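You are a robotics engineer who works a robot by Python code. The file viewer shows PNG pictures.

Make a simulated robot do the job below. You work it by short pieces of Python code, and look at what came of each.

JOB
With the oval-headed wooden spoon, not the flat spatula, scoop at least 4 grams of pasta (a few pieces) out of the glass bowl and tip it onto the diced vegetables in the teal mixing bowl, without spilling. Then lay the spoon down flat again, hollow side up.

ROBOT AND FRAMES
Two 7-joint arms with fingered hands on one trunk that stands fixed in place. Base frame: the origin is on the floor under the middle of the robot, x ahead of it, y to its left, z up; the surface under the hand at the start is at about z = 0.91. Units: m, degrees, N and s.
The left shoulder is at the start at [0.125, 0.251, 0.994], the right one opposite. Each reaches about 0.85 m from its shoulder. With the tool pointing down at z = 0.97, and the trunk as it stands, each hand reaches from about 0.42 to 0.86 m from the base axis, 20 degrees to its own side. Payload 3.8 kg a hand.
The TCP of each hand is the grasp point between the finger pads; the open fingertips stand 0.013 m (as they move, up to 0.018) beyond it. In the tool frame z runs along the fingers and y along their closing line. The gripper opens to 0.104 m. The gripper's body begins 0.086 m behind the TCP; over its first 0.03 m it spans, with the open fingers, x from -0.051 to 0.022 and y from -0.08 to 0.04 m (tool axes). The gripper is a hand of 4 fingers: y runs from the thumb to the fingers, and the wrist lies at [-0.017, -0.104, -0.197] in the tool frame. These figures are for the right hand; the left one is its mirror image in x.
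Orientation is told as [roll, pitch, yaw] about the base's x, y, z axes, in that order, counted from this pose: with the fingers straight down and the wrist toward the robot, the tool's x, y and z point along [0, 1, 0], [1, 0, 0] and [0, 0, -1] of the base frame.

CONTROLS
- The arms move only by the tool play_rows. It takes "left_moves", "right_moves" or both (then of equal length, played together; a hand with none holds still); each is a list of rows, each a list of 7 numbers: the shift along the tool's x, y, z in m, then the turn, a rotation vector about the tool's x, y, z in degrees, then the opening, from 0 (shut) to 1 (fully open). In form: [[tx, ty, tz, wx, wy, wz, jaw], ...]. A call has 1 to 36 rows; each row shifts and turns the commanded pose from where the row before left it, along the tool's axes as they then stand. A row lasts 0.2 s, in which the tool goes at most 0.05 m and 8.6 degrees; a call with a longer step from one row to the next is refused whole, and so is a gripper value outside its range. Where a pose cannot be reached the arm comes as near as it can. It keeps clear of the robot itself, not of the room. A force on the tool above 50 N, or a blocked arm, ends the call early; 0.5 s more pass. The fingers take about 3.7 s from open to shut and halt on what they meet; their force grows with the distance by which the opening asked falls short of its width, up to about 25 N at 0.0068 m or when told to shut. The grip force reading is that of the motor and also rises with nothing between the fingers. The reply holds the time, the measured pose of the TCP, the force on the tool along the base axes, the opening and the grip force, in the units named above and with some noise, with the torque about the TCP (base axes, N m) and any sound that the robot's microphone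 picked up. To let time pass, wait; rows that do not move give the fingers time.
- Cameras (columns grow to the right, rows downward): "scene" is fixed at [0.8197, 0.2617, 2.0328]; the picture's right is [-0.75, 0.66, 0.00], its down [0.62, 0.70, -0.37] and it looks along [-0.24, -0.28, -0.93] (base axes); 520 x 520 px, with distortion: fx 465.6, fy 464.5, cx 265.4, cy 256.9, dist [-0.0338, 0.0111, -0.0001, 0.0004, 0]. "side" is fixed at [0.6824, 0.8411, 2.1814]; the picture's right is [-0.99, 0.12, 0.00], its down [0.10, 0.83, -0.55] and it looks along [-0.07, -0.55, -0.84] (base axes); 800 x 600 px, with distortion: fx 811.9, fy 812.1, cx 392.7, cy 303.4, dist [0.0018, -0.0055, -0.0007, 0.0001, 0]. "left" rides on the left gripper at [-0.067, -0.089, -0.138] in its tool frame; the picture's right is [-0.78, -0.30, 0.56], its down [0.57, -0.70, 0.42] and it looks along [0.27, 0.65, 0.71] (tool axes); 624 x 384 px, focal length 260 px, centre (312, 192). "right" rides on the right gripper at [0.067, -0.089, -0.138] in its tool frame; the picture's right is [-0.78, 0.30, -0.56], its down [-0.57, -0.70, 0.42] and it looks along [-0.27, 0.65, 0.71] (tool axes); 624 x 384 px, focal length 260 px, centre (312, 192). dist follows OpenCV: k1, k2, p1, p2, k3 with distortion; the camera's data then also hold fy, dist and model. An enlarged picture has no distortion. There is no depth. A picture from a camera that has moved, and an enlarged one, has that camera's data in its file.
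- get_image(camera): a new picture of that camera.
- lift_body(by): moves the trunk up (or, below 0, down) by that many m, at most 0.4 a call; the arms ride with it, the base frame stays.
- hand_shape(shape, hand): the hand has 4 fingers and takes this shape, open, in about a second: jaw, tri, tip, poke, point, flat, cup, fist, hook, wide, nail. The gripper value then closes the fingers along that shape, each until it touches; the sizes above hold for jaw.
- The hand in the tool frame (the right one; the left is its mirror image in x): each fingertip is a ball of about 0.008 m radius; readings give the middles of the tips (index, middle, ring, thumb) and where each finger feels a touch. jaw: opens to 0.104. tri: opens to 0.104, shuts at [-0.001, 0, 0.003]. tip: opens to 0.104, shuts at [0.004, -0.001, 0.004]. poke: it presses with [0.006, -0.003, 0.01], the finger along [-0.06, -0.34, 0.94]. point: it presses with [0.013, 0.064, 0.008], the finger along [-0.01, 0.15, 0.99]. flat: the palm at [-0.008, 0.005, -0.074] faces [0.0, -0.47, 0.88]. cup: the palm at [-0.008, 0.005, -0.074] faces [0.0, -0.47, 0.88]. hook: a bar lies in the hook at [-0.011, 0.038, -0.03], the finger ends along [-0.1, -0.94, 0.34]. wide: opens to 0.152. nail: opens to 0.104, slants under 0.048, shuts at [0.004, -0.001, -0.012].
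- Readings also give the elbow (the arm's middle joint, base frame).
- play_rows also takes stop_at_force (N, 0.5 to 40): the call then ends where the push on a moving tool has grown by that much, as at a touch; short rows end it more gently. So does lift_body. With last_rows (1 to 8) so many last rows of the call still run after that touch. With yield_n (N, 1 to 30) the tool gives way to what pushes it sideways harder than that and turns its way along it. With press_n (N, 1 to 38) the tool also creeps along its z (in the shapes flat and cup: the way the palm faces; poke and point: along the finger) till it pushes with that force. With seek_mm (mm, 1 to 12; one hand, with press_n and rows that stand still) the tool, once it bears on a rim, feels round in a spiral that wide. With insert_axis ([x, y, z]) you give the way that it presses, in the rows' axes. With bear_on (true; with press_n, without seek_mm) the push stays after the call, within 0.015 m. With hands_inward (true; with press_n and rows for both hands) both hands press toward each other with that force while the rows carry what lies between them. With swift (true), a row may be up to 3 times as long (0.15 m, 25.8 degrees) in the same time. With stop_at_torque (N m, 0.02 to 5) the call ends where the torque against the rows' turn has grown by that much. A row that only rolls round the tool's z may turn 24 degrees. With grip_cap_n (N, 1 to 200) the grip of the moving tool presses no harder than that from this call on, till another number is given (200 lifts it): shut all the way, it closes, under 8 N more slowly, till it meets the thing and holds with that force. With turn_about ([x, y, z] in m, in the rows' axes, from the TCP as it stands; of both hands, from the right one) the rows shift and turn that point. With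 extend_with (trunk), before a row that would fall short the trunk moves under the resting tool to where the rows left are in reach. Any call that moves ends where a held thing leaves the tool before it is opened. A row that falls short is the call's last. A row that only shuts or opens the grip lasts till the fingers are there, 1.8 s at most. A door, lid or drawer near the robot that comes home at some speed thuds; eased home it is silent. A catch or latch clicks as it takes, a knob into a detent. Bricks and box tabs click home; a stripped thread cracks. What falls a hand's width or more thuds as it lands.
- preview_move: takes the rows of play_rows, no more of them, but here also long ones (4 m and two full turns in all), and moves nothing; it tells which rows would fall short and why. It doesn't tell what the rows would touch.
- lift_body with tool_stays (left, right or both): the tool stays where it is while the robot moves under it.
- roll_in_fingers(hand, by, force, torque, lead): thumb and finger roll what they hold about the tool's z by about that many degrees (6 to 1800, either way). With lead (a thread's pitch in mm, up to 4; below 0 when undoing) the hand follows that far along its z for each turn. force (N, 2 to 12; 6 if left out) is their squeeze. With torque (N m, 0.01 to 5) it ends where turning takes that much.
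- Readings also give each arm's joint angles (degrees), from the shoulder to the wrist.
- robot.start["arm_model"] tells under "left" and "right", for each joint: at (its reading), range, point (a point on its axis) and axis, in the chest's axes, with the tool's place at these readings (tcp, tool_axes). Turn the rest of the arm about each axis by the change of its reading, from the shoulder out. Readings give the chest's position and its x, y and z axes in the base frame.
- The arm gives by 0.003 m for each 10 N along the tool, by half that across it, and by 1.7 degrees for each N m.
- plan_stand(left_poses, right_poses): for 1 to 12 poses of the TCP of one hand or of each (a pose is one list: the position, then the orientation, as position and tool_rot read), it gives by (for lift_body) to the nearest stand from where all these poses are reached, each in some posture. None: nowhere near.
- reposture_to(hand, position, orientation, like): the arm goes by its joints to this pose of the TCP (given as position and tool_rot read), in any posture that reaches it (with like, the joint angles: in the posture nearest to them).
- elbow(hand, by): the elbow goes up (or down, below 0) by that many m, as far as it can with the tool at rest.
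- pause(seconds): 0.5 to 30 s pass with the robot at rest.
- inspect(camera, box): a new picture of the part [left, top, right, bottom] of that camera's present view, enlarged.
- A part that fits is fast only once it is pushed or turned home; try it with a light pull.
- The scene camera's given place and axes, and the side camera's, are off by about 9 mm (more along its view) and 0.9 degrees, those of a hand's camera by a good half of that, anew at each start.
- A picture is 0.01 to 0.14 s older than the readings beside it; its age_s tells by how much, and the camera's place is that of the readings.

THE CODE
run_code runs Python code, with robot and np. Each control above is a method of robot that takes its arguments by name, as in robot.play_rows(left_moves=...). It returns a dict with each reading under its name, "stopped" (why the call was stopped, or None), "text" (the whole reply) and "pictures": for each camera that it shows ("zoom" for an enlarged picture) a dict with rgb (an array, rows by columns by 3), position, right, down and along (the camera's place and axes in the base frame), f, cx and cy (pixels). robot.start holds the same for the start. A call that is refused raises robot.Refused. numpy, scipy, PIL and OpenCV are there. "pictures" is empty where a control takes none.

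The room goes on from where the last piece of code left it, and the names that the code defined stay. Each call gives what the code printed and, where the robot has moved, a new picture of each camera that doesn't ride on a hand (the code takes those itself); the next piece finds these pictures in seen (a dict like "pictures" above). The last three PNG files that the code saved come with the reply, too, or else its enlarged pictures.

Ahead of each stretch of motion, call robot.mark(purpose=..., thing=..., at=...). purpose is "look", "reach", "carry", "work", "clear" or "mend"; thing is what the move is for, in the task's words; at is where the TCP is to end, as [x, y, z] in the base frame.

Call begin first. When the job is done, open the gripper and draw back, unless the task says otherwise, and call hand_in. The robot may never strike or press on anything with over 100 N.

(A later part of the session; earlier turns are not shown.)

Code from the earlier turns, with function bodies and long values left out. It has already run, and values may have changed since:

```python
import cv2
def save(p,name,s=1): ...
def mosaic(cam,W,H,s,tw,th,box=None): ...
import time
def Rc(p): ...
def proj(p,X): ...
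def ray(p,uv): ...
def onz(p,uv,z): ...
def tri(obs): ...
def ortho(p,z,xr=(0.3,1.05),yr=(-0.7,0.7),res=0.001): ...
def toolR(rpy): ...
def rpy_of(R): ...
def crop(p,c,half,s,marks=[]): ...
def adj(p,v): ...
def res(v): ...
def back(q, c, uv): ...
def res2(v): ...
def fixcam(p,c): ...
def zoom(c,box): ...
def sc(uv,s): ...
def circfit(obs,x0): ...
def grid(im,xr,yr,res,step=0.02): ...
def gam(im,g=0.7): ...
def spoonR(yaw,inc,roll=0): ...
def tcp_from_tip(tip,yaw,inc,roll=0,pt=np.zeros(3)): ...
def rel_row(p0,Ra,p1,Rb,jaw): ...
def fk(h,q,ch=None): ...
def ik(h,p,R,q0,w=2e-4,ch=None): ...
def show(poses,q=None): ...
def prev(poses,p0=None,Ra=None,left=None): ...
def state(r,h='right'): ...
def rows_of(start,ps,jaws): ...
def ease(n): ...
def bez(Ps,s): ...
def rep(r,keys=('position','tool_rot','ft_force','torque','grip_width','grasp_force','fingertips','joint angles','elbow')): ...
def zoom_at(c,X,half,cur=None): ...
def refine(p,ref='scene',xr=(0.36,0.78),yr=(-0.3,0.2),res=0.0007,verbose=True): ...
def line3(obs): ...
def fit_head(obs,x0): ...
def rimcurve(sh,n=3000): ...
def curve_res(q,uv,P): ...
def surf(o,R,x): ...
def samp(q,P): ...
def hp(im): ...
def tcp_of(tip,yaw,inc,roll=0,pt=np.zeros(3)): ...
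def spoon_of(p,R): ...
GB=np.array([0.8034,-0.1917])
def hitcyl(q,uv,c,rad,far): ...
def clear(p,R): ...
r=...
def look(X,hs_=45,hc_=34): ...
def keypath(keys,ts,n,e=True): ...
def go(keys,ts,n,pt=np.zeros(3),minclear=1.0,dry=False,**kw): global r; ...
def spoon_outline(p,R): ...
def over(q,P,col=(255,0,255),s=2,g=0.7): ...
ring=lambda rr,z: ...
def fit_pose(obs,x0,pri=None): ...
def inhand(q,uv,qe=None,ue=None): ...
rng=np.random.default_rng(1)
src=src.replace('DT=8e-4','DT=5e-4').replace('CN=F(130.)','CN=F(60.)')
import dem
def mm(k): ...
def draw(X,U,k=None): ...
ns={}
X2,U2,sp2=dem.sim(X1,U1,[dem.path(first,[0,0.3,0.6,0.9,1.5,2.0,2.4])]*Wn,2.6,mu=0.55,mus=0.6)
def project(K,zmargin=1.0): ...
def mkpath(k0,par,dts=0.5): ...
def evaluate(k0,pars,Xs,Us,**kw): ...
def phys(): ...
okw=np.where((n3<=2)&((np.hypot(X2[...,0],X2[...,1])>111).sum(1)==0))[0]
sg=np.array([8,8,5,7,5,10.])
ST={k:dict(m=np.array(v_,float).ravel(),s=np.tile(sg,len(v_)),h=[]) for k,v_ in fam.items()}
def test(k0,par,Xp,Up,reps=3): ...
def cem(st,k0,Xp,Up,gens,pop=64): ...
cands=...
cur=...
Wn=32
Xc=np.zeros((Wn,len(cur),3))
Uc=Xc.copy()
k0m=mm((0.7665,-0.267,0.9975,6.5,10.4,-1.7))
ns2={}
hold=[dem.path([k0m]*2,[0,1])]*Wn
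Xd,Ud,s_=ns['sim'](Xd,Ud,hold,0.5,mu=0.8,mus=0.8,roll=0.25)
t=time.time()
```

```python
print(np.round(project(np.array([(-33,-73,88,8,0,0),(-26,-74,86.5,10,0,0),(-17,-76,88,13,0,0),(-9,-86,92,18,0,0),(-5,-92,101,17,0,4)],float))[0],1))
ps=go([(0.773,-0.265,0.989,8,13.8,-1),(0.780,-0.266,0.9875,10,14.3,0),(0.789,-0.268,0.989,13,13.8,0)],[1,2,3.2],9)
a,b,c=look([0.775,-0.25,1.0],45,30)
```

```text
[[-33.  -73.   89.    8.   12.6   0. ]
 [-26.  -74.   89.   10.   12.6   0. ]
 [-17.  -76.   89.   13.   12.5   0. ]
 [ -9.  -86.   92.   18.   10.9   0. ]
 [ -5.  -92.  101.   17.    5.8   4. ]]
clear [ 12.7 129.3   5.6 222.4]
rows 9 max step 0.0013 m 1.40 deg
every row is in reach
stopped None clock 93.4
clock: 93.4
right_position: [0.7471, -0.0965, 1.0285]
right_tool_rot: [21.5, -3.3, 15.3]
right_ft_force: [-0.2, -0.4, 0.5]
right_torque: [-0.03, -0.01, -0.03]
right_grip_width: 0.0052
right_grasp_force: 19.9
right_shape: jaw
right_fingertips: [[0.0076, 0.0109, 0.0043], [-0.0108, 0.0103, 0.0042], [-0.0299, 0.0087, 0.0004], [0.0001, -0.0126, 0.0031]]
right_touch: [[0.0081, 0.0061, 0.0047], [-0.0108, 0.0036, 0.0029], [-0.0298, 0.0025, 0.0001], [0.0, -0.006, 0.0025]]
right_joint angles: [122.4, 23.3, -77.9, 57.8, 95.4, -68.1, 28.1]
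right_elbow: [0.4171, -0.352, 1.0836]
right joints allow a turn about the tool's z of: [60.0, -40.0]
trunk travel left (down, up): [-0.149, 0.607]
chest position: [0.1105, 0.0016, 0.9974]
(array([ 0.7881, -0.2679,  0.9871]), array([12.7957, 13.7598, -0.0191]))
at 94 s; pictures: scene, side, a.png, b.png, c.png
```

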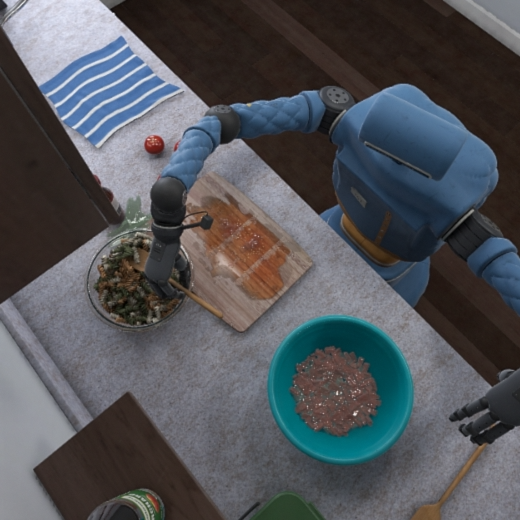

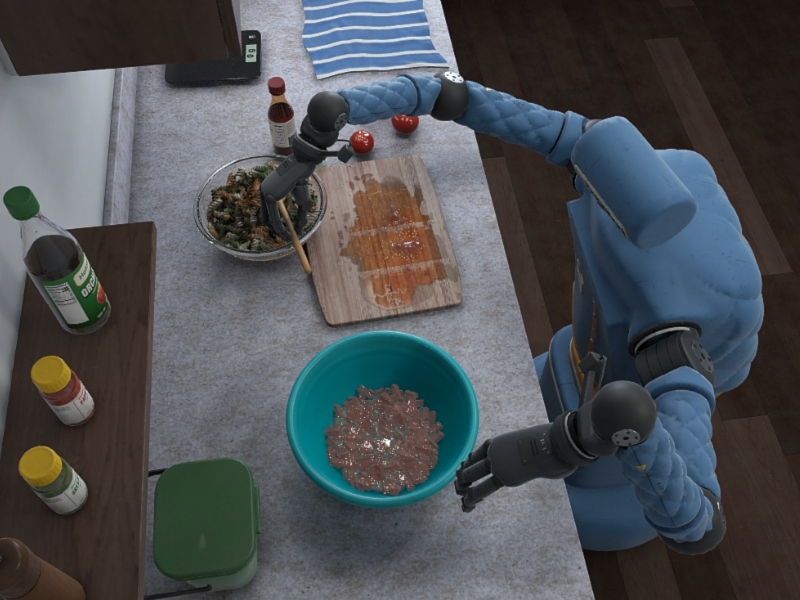

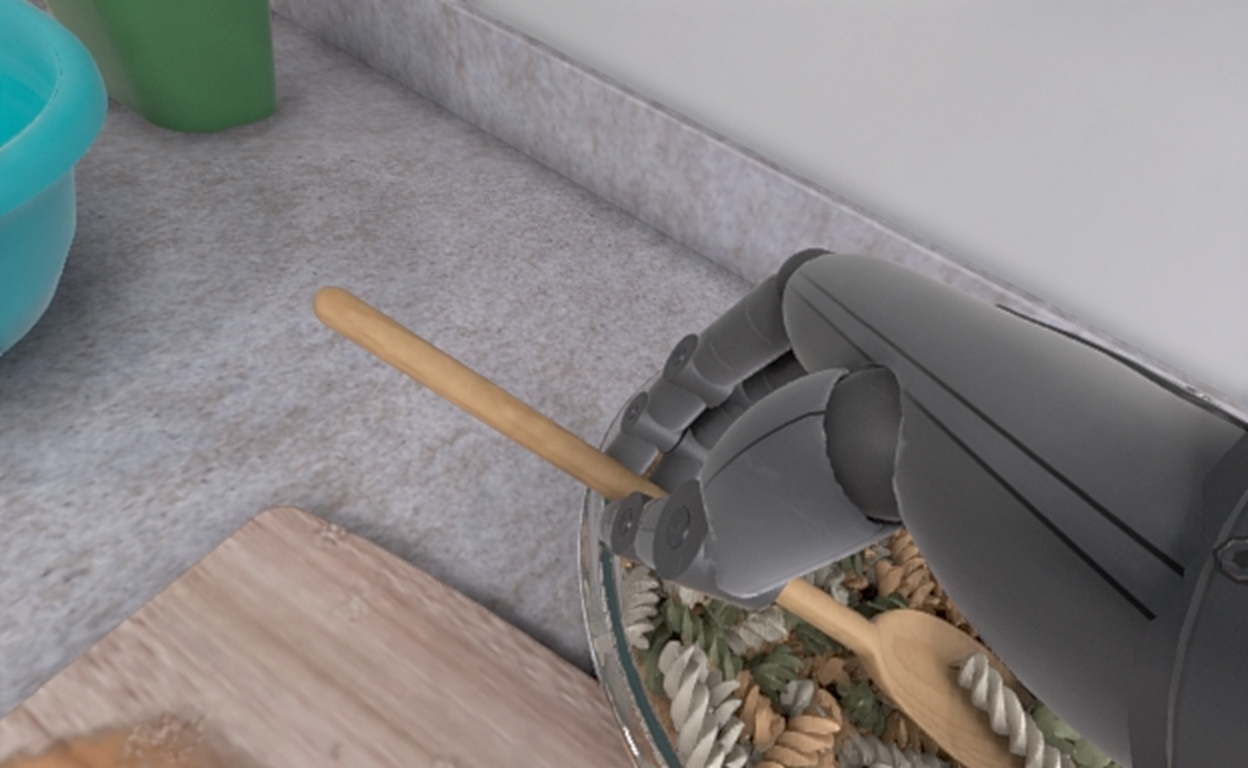

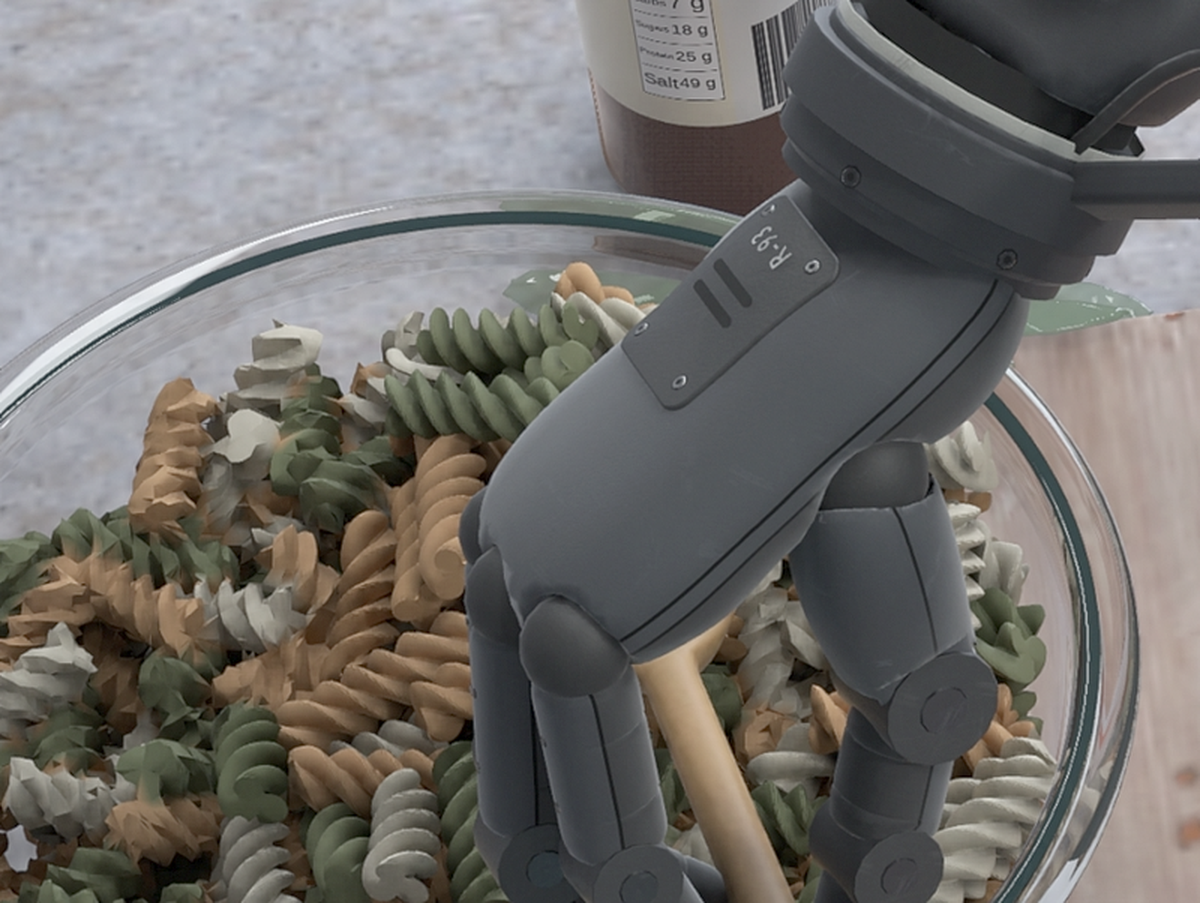

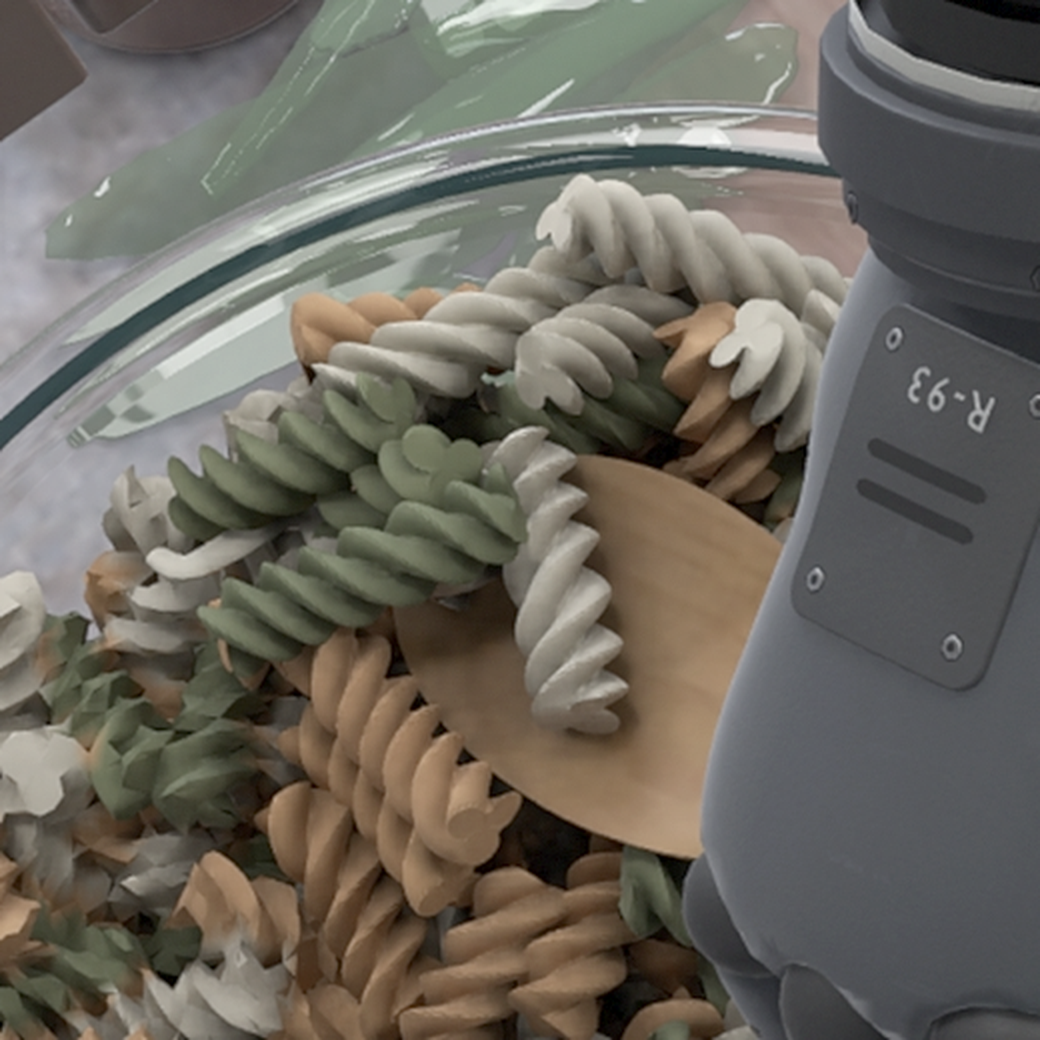

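```python
for n_,u1,u2 in[('green1 far',(225,630),(400,400)),('green1 mid',(340,580),(505,410)),('green2 far',(190,495),(430,335)),('green2 near',(385,405),(580,318)),('green3 top',(435,450),(570,360)),('orangeA end',(472,820),(455,565)),('orangeA front',(345,665),(455,455)),('orangeB end',(430,890),(412,600)),('squig',(160,558),(395,358))]:
    X,e=tri([(c,sc(u1,2)),(b,sc(u2,1.5))]); print(n_,X,'r %.3f'%np.linalg.norm(X[:2]-GB),e)
def omap():
    c3=zoom_at('scene',[0.79,-0.22,1.0],44)
    xr,yr=(0.68,0.90),(-0.32,-0.10)
    im=grid(gam(ortho(c3,1.0,xr,yr,0.0002)[0]),xr,yr,0.0002)
    so=spoon_outline(*state(r)); so=onz(c3,proj(c3,so),1.0); cv2.polylines(im,[np.round(np.c_[(yr[1]-so[:,1]),(xr[1]-so[:,0])]/0.0002).astype(np.int32)],True,(255,0,255),1)
    save(im,'a.png'); return c3
c3=omap()
a2=zoom('right',[425,290,575,384]); save(gam(a2['rgb']),'b.png',2)
```

```text
green1 far [ 0.8154 -0.2657  1.0044] r 0.075 [0.3, 0.3]
green1 mid [ 0.7975 -0.265   0.9988] r 0.073 [2.2, 2.2]
green2 far [ 0.8086 -0.288   0.9985] r 0.096 [0.7, 0.7]
green2 near [ 0.7796 -0.2749  1.0124] r 0.087 [1.0, 1.0]
green3 top [ 0.7802 -0.2636  1.0139] r 0.076 [0.9, 0.9]
orangeA end [ 0.8061 -0.2203  1.0061] r 0.029 [0.2, 0.2]
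orangeA front [ 0.8058 -0.252   1.0021] r 0.060 [0.6, 0.6]
orangeB end [ 0.8158 -0.2197  0.998 ] r 0.031 [0.5, 0.5]
squig [ 0.8164 -0.284   0.997 ] r 0.093 [0.0, 0.0]
at 98 s; pictures: a.png, b.png
```

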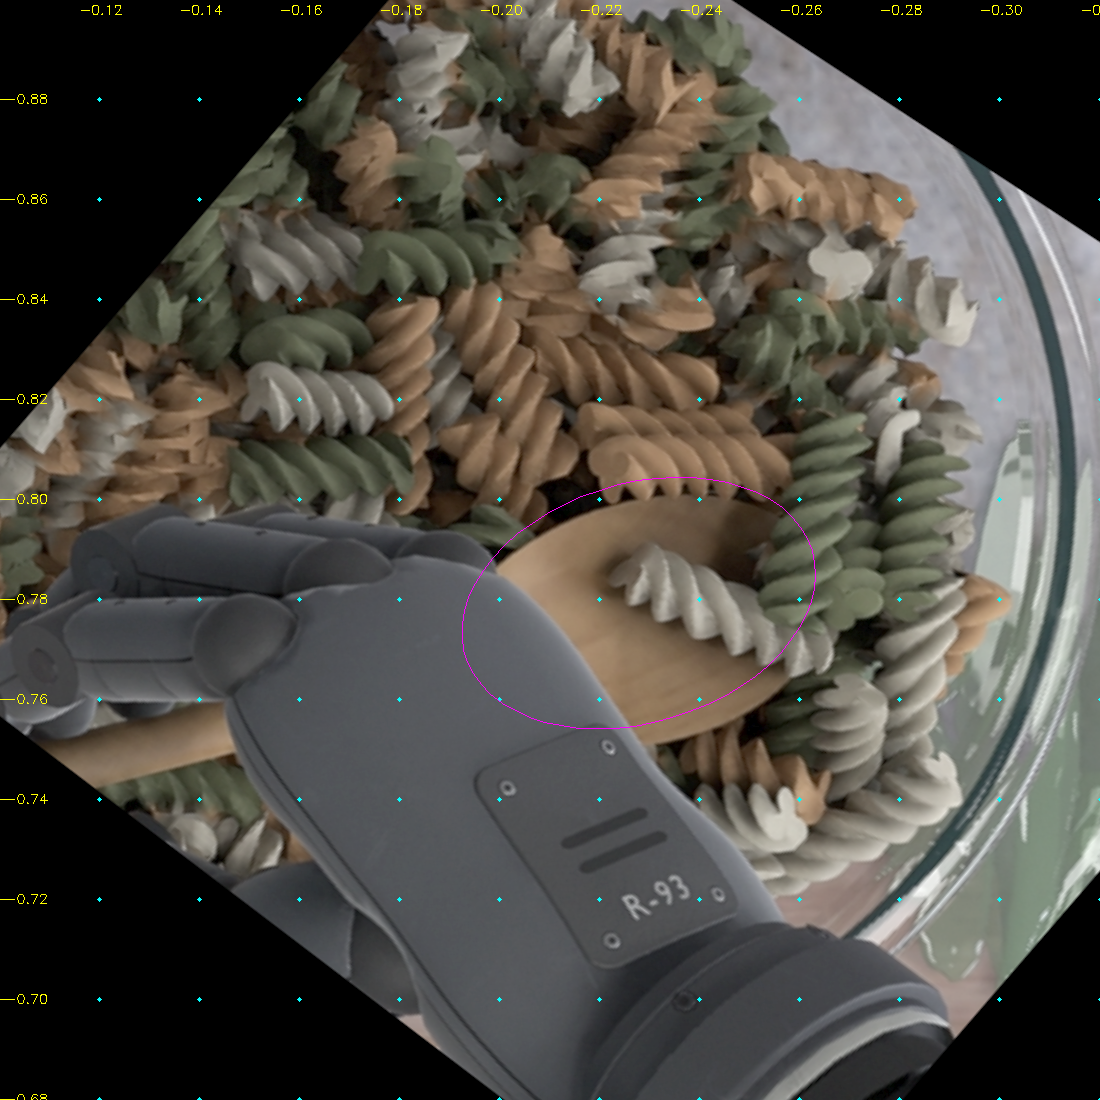

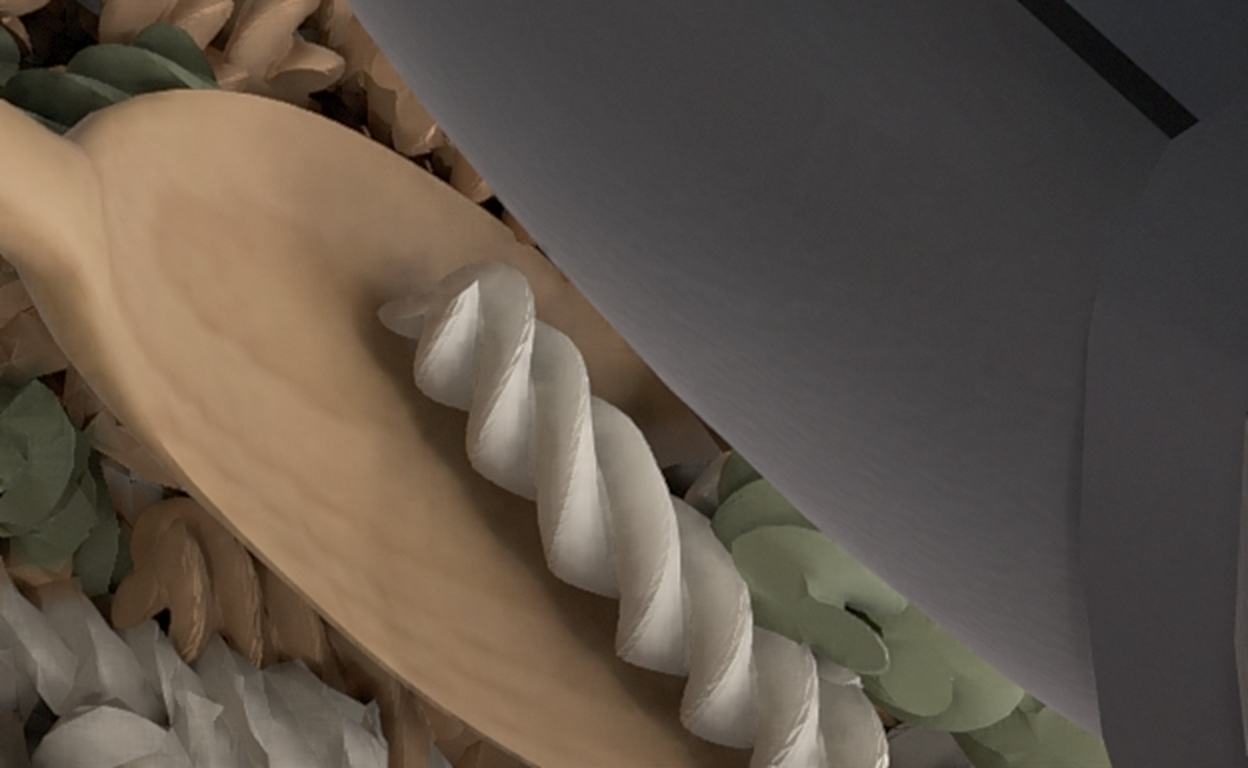

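```python
idx={nm:[i for i,l in enumerate(cur) if l[:2]==k][0] for nm,k in dict(dish=(615,640),g1=(750,500),g2=(840,480),oA=(570,535),oB=(575,480)).items()}
obsd=np.array([(16,-4),(15,-9),(10,-11),(15,-5),(12,-3)])
mv=dem.path([k0m]+[mm(k) for k in[(0.770,-0.265,0.989,8,13.8,-1),(0.777,-0.266,0.988,10,14.3,0),(0.7845,-0.268,0.988,12.8,13.5,0)]],[0,0.4,0.8,1.3])
t=time.time()
for mu_,mus_,ro in[(0.5,0.5,0.1),(0.3,1.0,0.1),(0.5,1.2,0.4),(0.3,1.0,0.5),(1.0,1.2,0.3),(0.2,0.6,0.3)]:
    X,U,_=dem.sim(Xd[:16],Ud[:16],[mv]*16,1.5,mu=mu_,mus=mus_,roll=ro)
    d=(X-Xd[:16])[:,list(idx.values()),:2].mean(0); print(mu_,mus_,ro,np.round(d).tolist(),np.round(np.sqrt(((d-obsd)**2).mean()),1))
```

```text
0.5 0.5 0.1 [[13.0, -1.0], [10.0, 1.0], [17.0, -6.0], [9.0, 2.0], [10.0, 2.0]] 5.6
0.3 1.0 0.1 [[13.0, -1.0], [14.0, 4.0], [31.0, -3.0], [8.0, 1.0], [10.0, 2.0]] 8.9
0.5 1.2 0.4 [[14.0, -2.0], [14.0, 1.0], [21.0, -4.0], [11.0, 2.0], [13.0, 2.0]] 6.1
0.3 1.0 0.5 [[15.0, -2.0], [16.0, 2.0], [31.0, -2.0], [11.0, 1.0], [12.0, 3.0]] 8.5
1.0 1.2 0.3 [[14.0, -2.0], [8.0, 1.0], [9.0, -4.0], [10.0, 1.0], [8.0, 0.0]] 5.4
0.2 0.6 0.3 [[15.0, -2.0], [20.0, 7.0], [38.0, 1.0], [9.0, 2.0], [11.0, 5.0]] 11.6
at 98 s; pictures: none, as the robot has not moved
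```

```python
ps=go([(0.799,-0.274,0.9875,15.5,13.5,-2),(0.809,-0.280,0.9895,18,12.7,-3)],[1,2],6)
a,b,c=look([0.795,-0.255,1.0],45,30)
```

```text
clear [ 13.3 136.1   5.8 229.2]
rows 6 max step 0.0034 m 1.40 deg
every row is in reach
stopped None clock 103.4
clock: 103.4
right_position: [0.7514, -0.1095, 1.0295]
right_tool_rot: [20.6, -0.3, 21.0]
right_ft_force: [-1.2, 0.1, -1.1]
right_torque: [-0.02, 0.0, 0.01]
right_grip_width: 0.0044
right_grasp_force: 19.9
right_shape: jaw
right_fingertips: [[0.0082, 0.0101, 0.0041], [-0.0108, 0.0103, 0.0042], [-0.0299, 0.0087, 0.0004], [0.0001, -0.0126, 0.0031]]
right_touch: [[0.0086, 0.0057, 0.004], [-0.0114, 0.0045, 0.0035], [-0.0299, 0.0033, -0.0007], [0.0005, -0.0071, 0.0035]]
right_joint angles: [122.5, 19.1, -75.6, 45.4, 99.8, -74.3, 14.6]
right_elbow: [0.4262, -0.3285, 1.0898]
right joints allow a turn about the tool's z of: [50.0, -20.0]
trunk travel left (down, up): [-0.149, 0.607]
chest position: [0.1105, 0.0017, 0.9974]
(array([ 0.8075, -0.2774,  0.9912]), array([17.7731, 12.711 , -3.0509]))
at 104 s; pictures: scene, side, a.png, b.png, c.png
```

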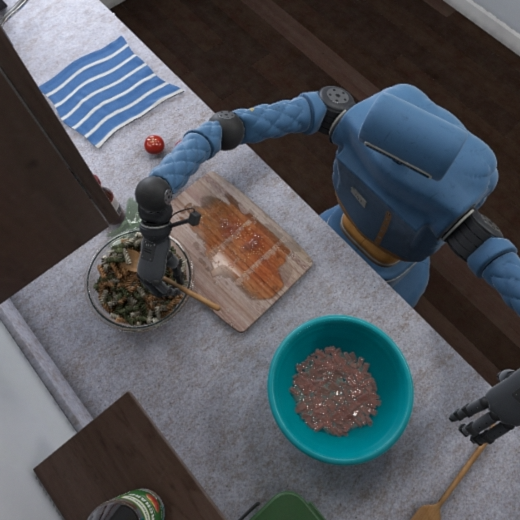

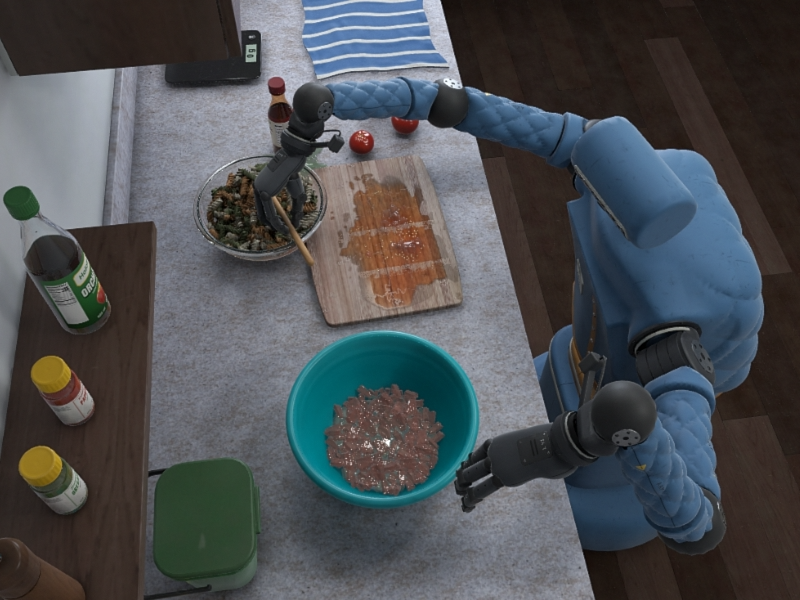

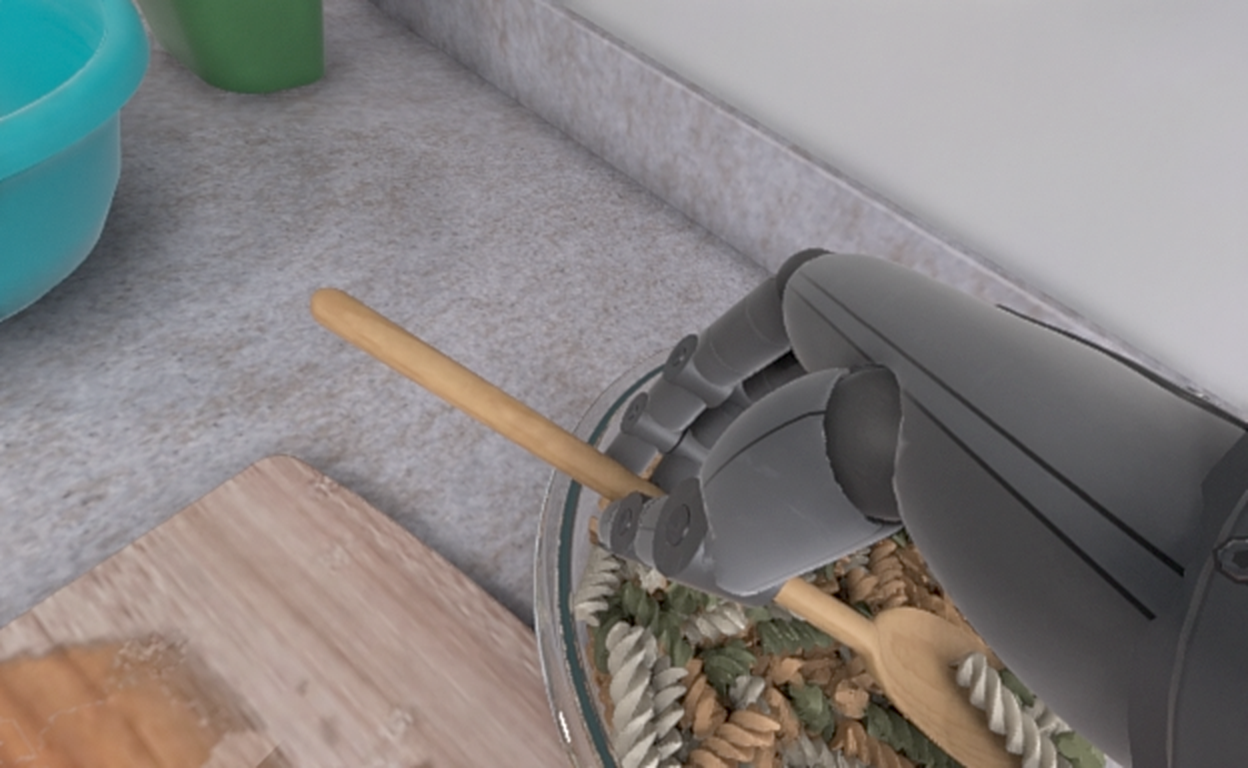

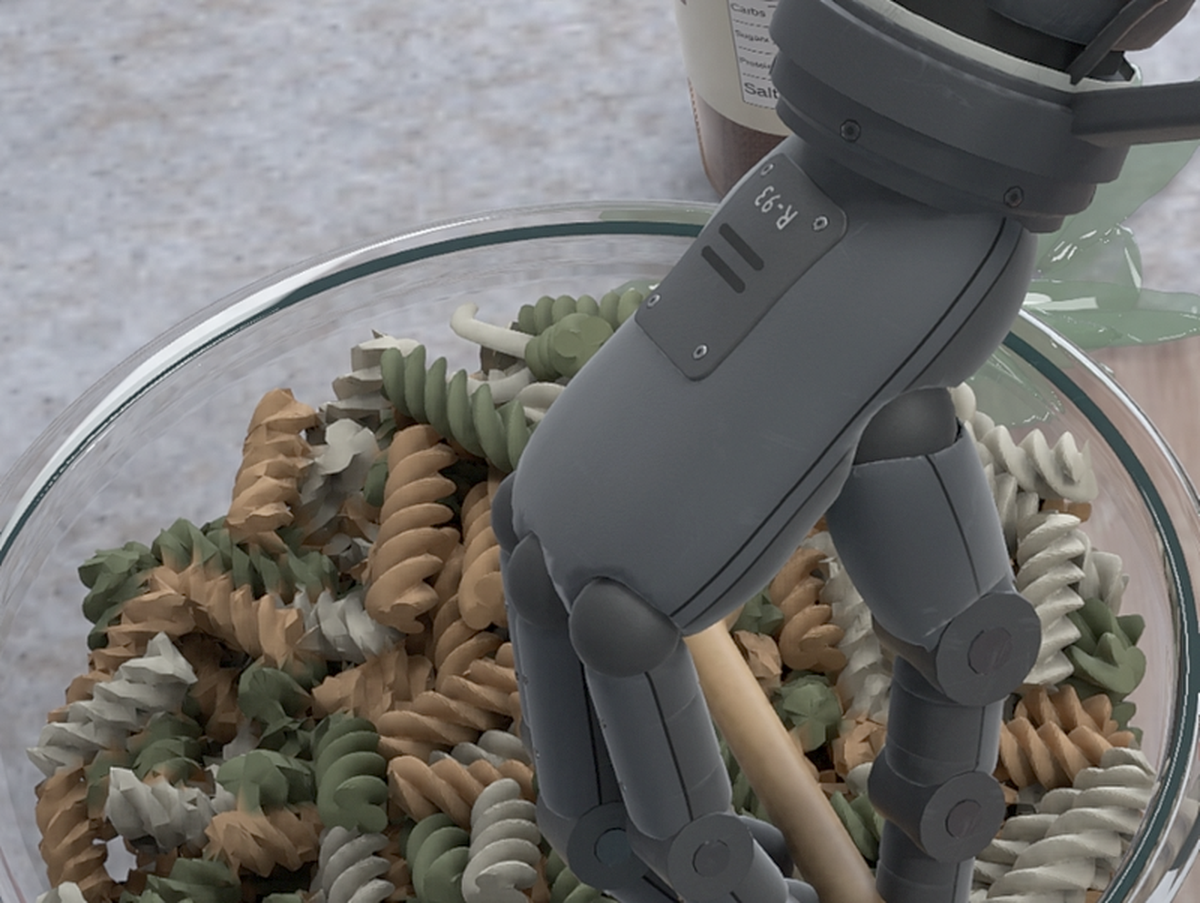

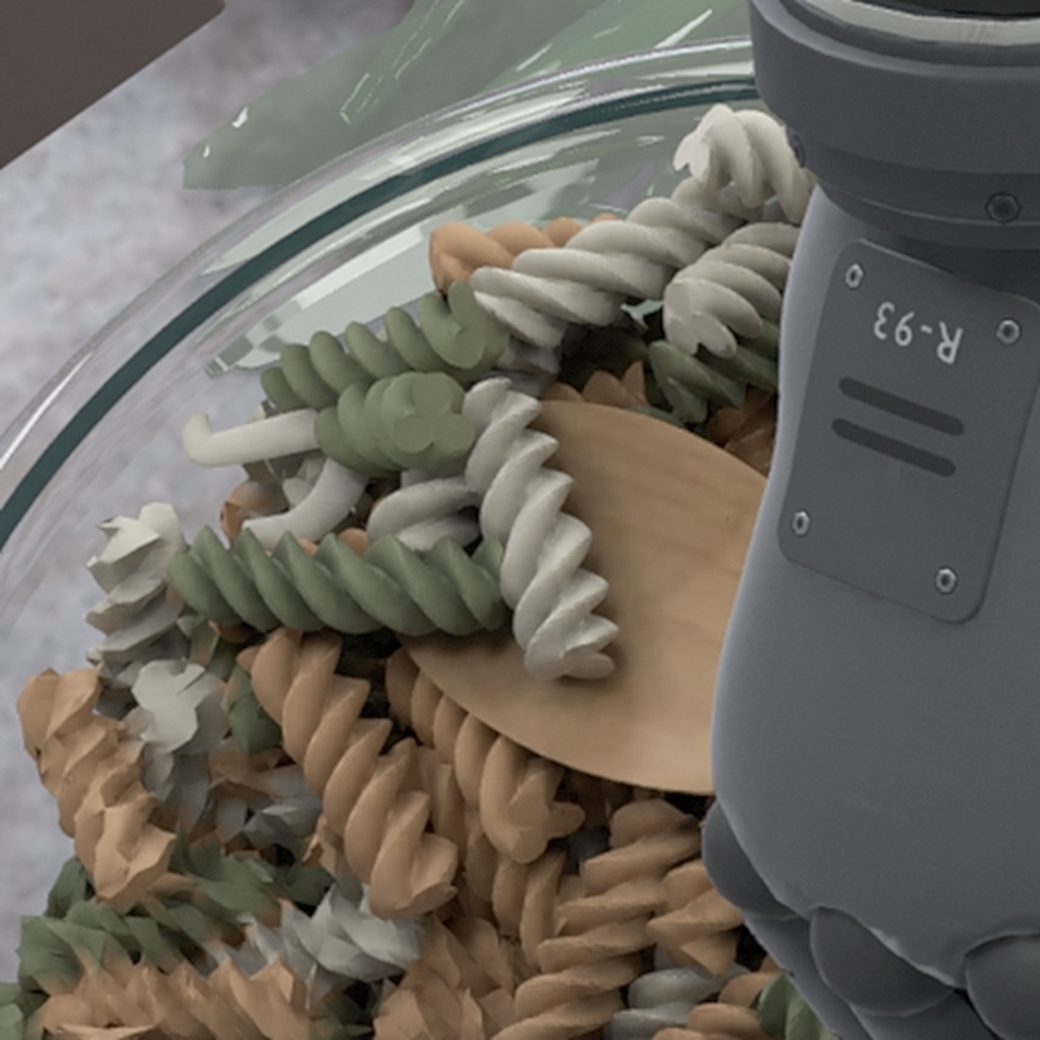

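```python
for n_,u1,u2 in[('green1 far',(195,570),(400,375)),('green1 mid',(340,585),(500,432)),('green2 far',(285,380),(530,315)),('green3 top',(425,412),(580,338)),('orangeA end',(410,875),(405,595)),('orangeB end',(525,820),(485,595)),('squig',(197,432),(462,315)),('tip white',(400,515),(540,400))]:
    X,e=tri([(c,sc(u1,2)),(b,sc(u2,1.5))]); print(n_,X,'r %.3f'%np.linalg.norm(X[:2]-GB),e)
c3=omap()
a2=zoom('right',[425,290,575,384]); save(gam(a2['rgb']),'b.png',2)
```

```text
green1 far [ 0.8342 -0.2809  1.0009] r 0.094 [0.4, 0.4]
green1 mid [ 0.8184 -0.272   0.9908] r 0.082 [1.8, 1.8]
green2 far [ 0.8089 -0.2997  0.9946] r 0.108 [0.4, 0.4]
green3 top [ 0.7975 -0.2719  1.0161] r 0.080 [0.3, 0.3]
orangeA end [ 0.8364 -0.2281  0.9957] r 0.049 [0.5, 0.5]
orangeB end [ 0.8204 -0.2224  1.    ] r 0.035 [0.3, 0.3]
squig [ 0.8224 -0.301   0.995 ] r 0.111 [0.2, 0.2]
tip white [ 0.8077 -0.2685  1.0031] r 0.077 [0.4, 0.4]
at 108 s; pictures: a.png, b.png
```

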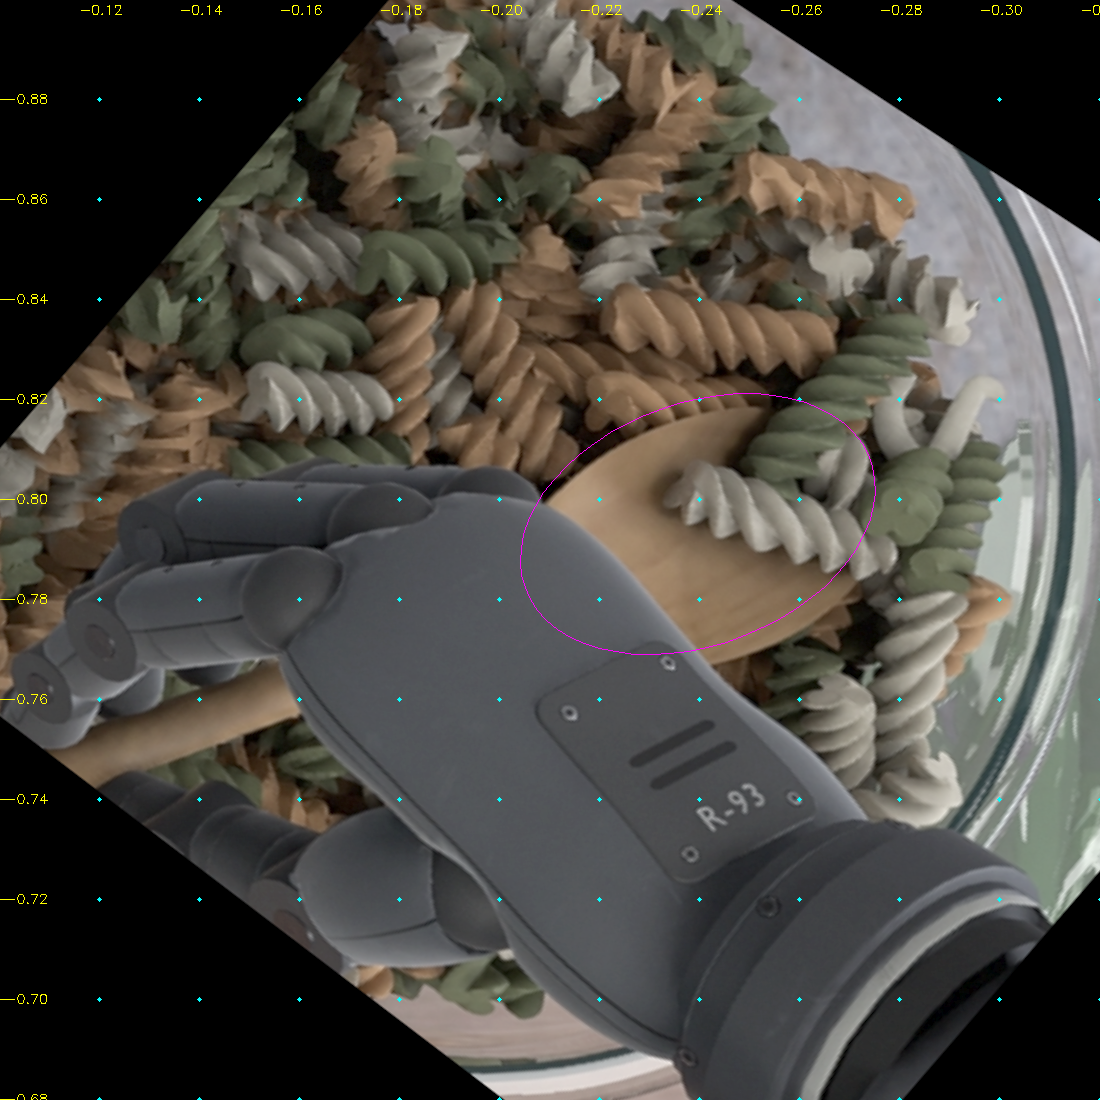

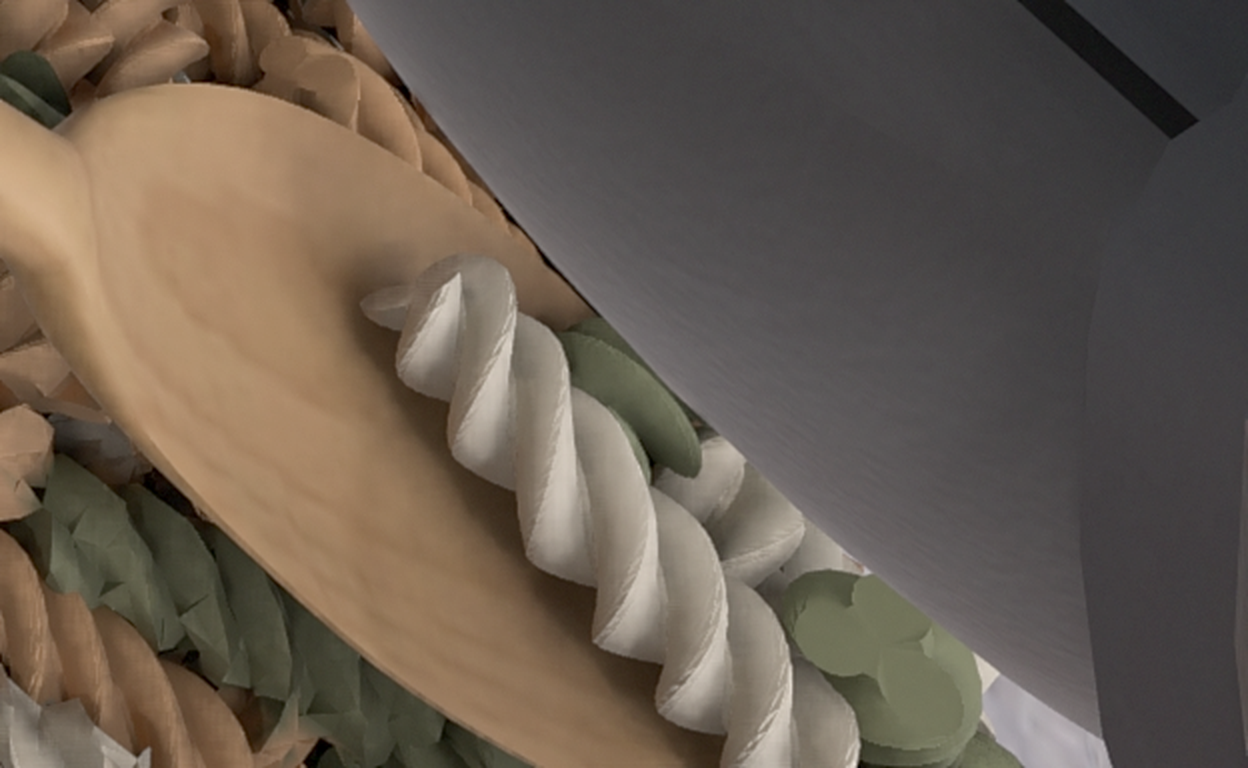

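```python
ps=go([(0.8145,-0.287,0.9935,19.5,11.7,1.5)],[1],4)
a,b,c=look([0.80,-0.265,1.0],40,26)
```

```text
clear [ 16.7 148.4  14.3 242.1]
rows 4 max step 0.0033 m 1.37 deg
every row is in reach
stopped None clock 112.9
clock: 112.9
right_position: [0.7546, -0.1221, 1.0274]
right_tool_rot: [19.5, -4.6, 21.8]
right_ft_force: [-0.1, 0.6, 0.0]
right_torque: [-0.03, -0.03, -0.01]
right_grip_width: 0.0043
right_grasp_force: 20.4
right_shape: jaw
right_fingertips: [[0.0082, 0.0101, 0.0041], [-0.0108, 0.0103, 0.0042], [-0.0294, 0.01, 0.0004], [0.0001, -0.0126, 0.0031]]
right_touch: [[0.0081, 0.0056, 0.0035], [-0.011, 0.0041, 0.0035], [-0.0295, 0.0033, -0.0004], [0.0004, -0.0074, 0.0027]]
right_joint angles: [121.0, 23.6, -74.8, 52.4, 98.3, -70.2, 14.6]
right_elbow: [0.4195, -0.3542, 1.08]
right joints allow a turn about the tool's z of: [70.0, -30.0]
trunk travel left (down, up): [-0.149, 0.607]
chest position: [0.1105, 0.0015, 0.9974]
(array([ 0.8157, -0.2888,  0.992 ]), array([19.4719, 11.821 ,  1.3988]))
at 114 s; pictures: scene, side, a.png, b.png, c.png
```

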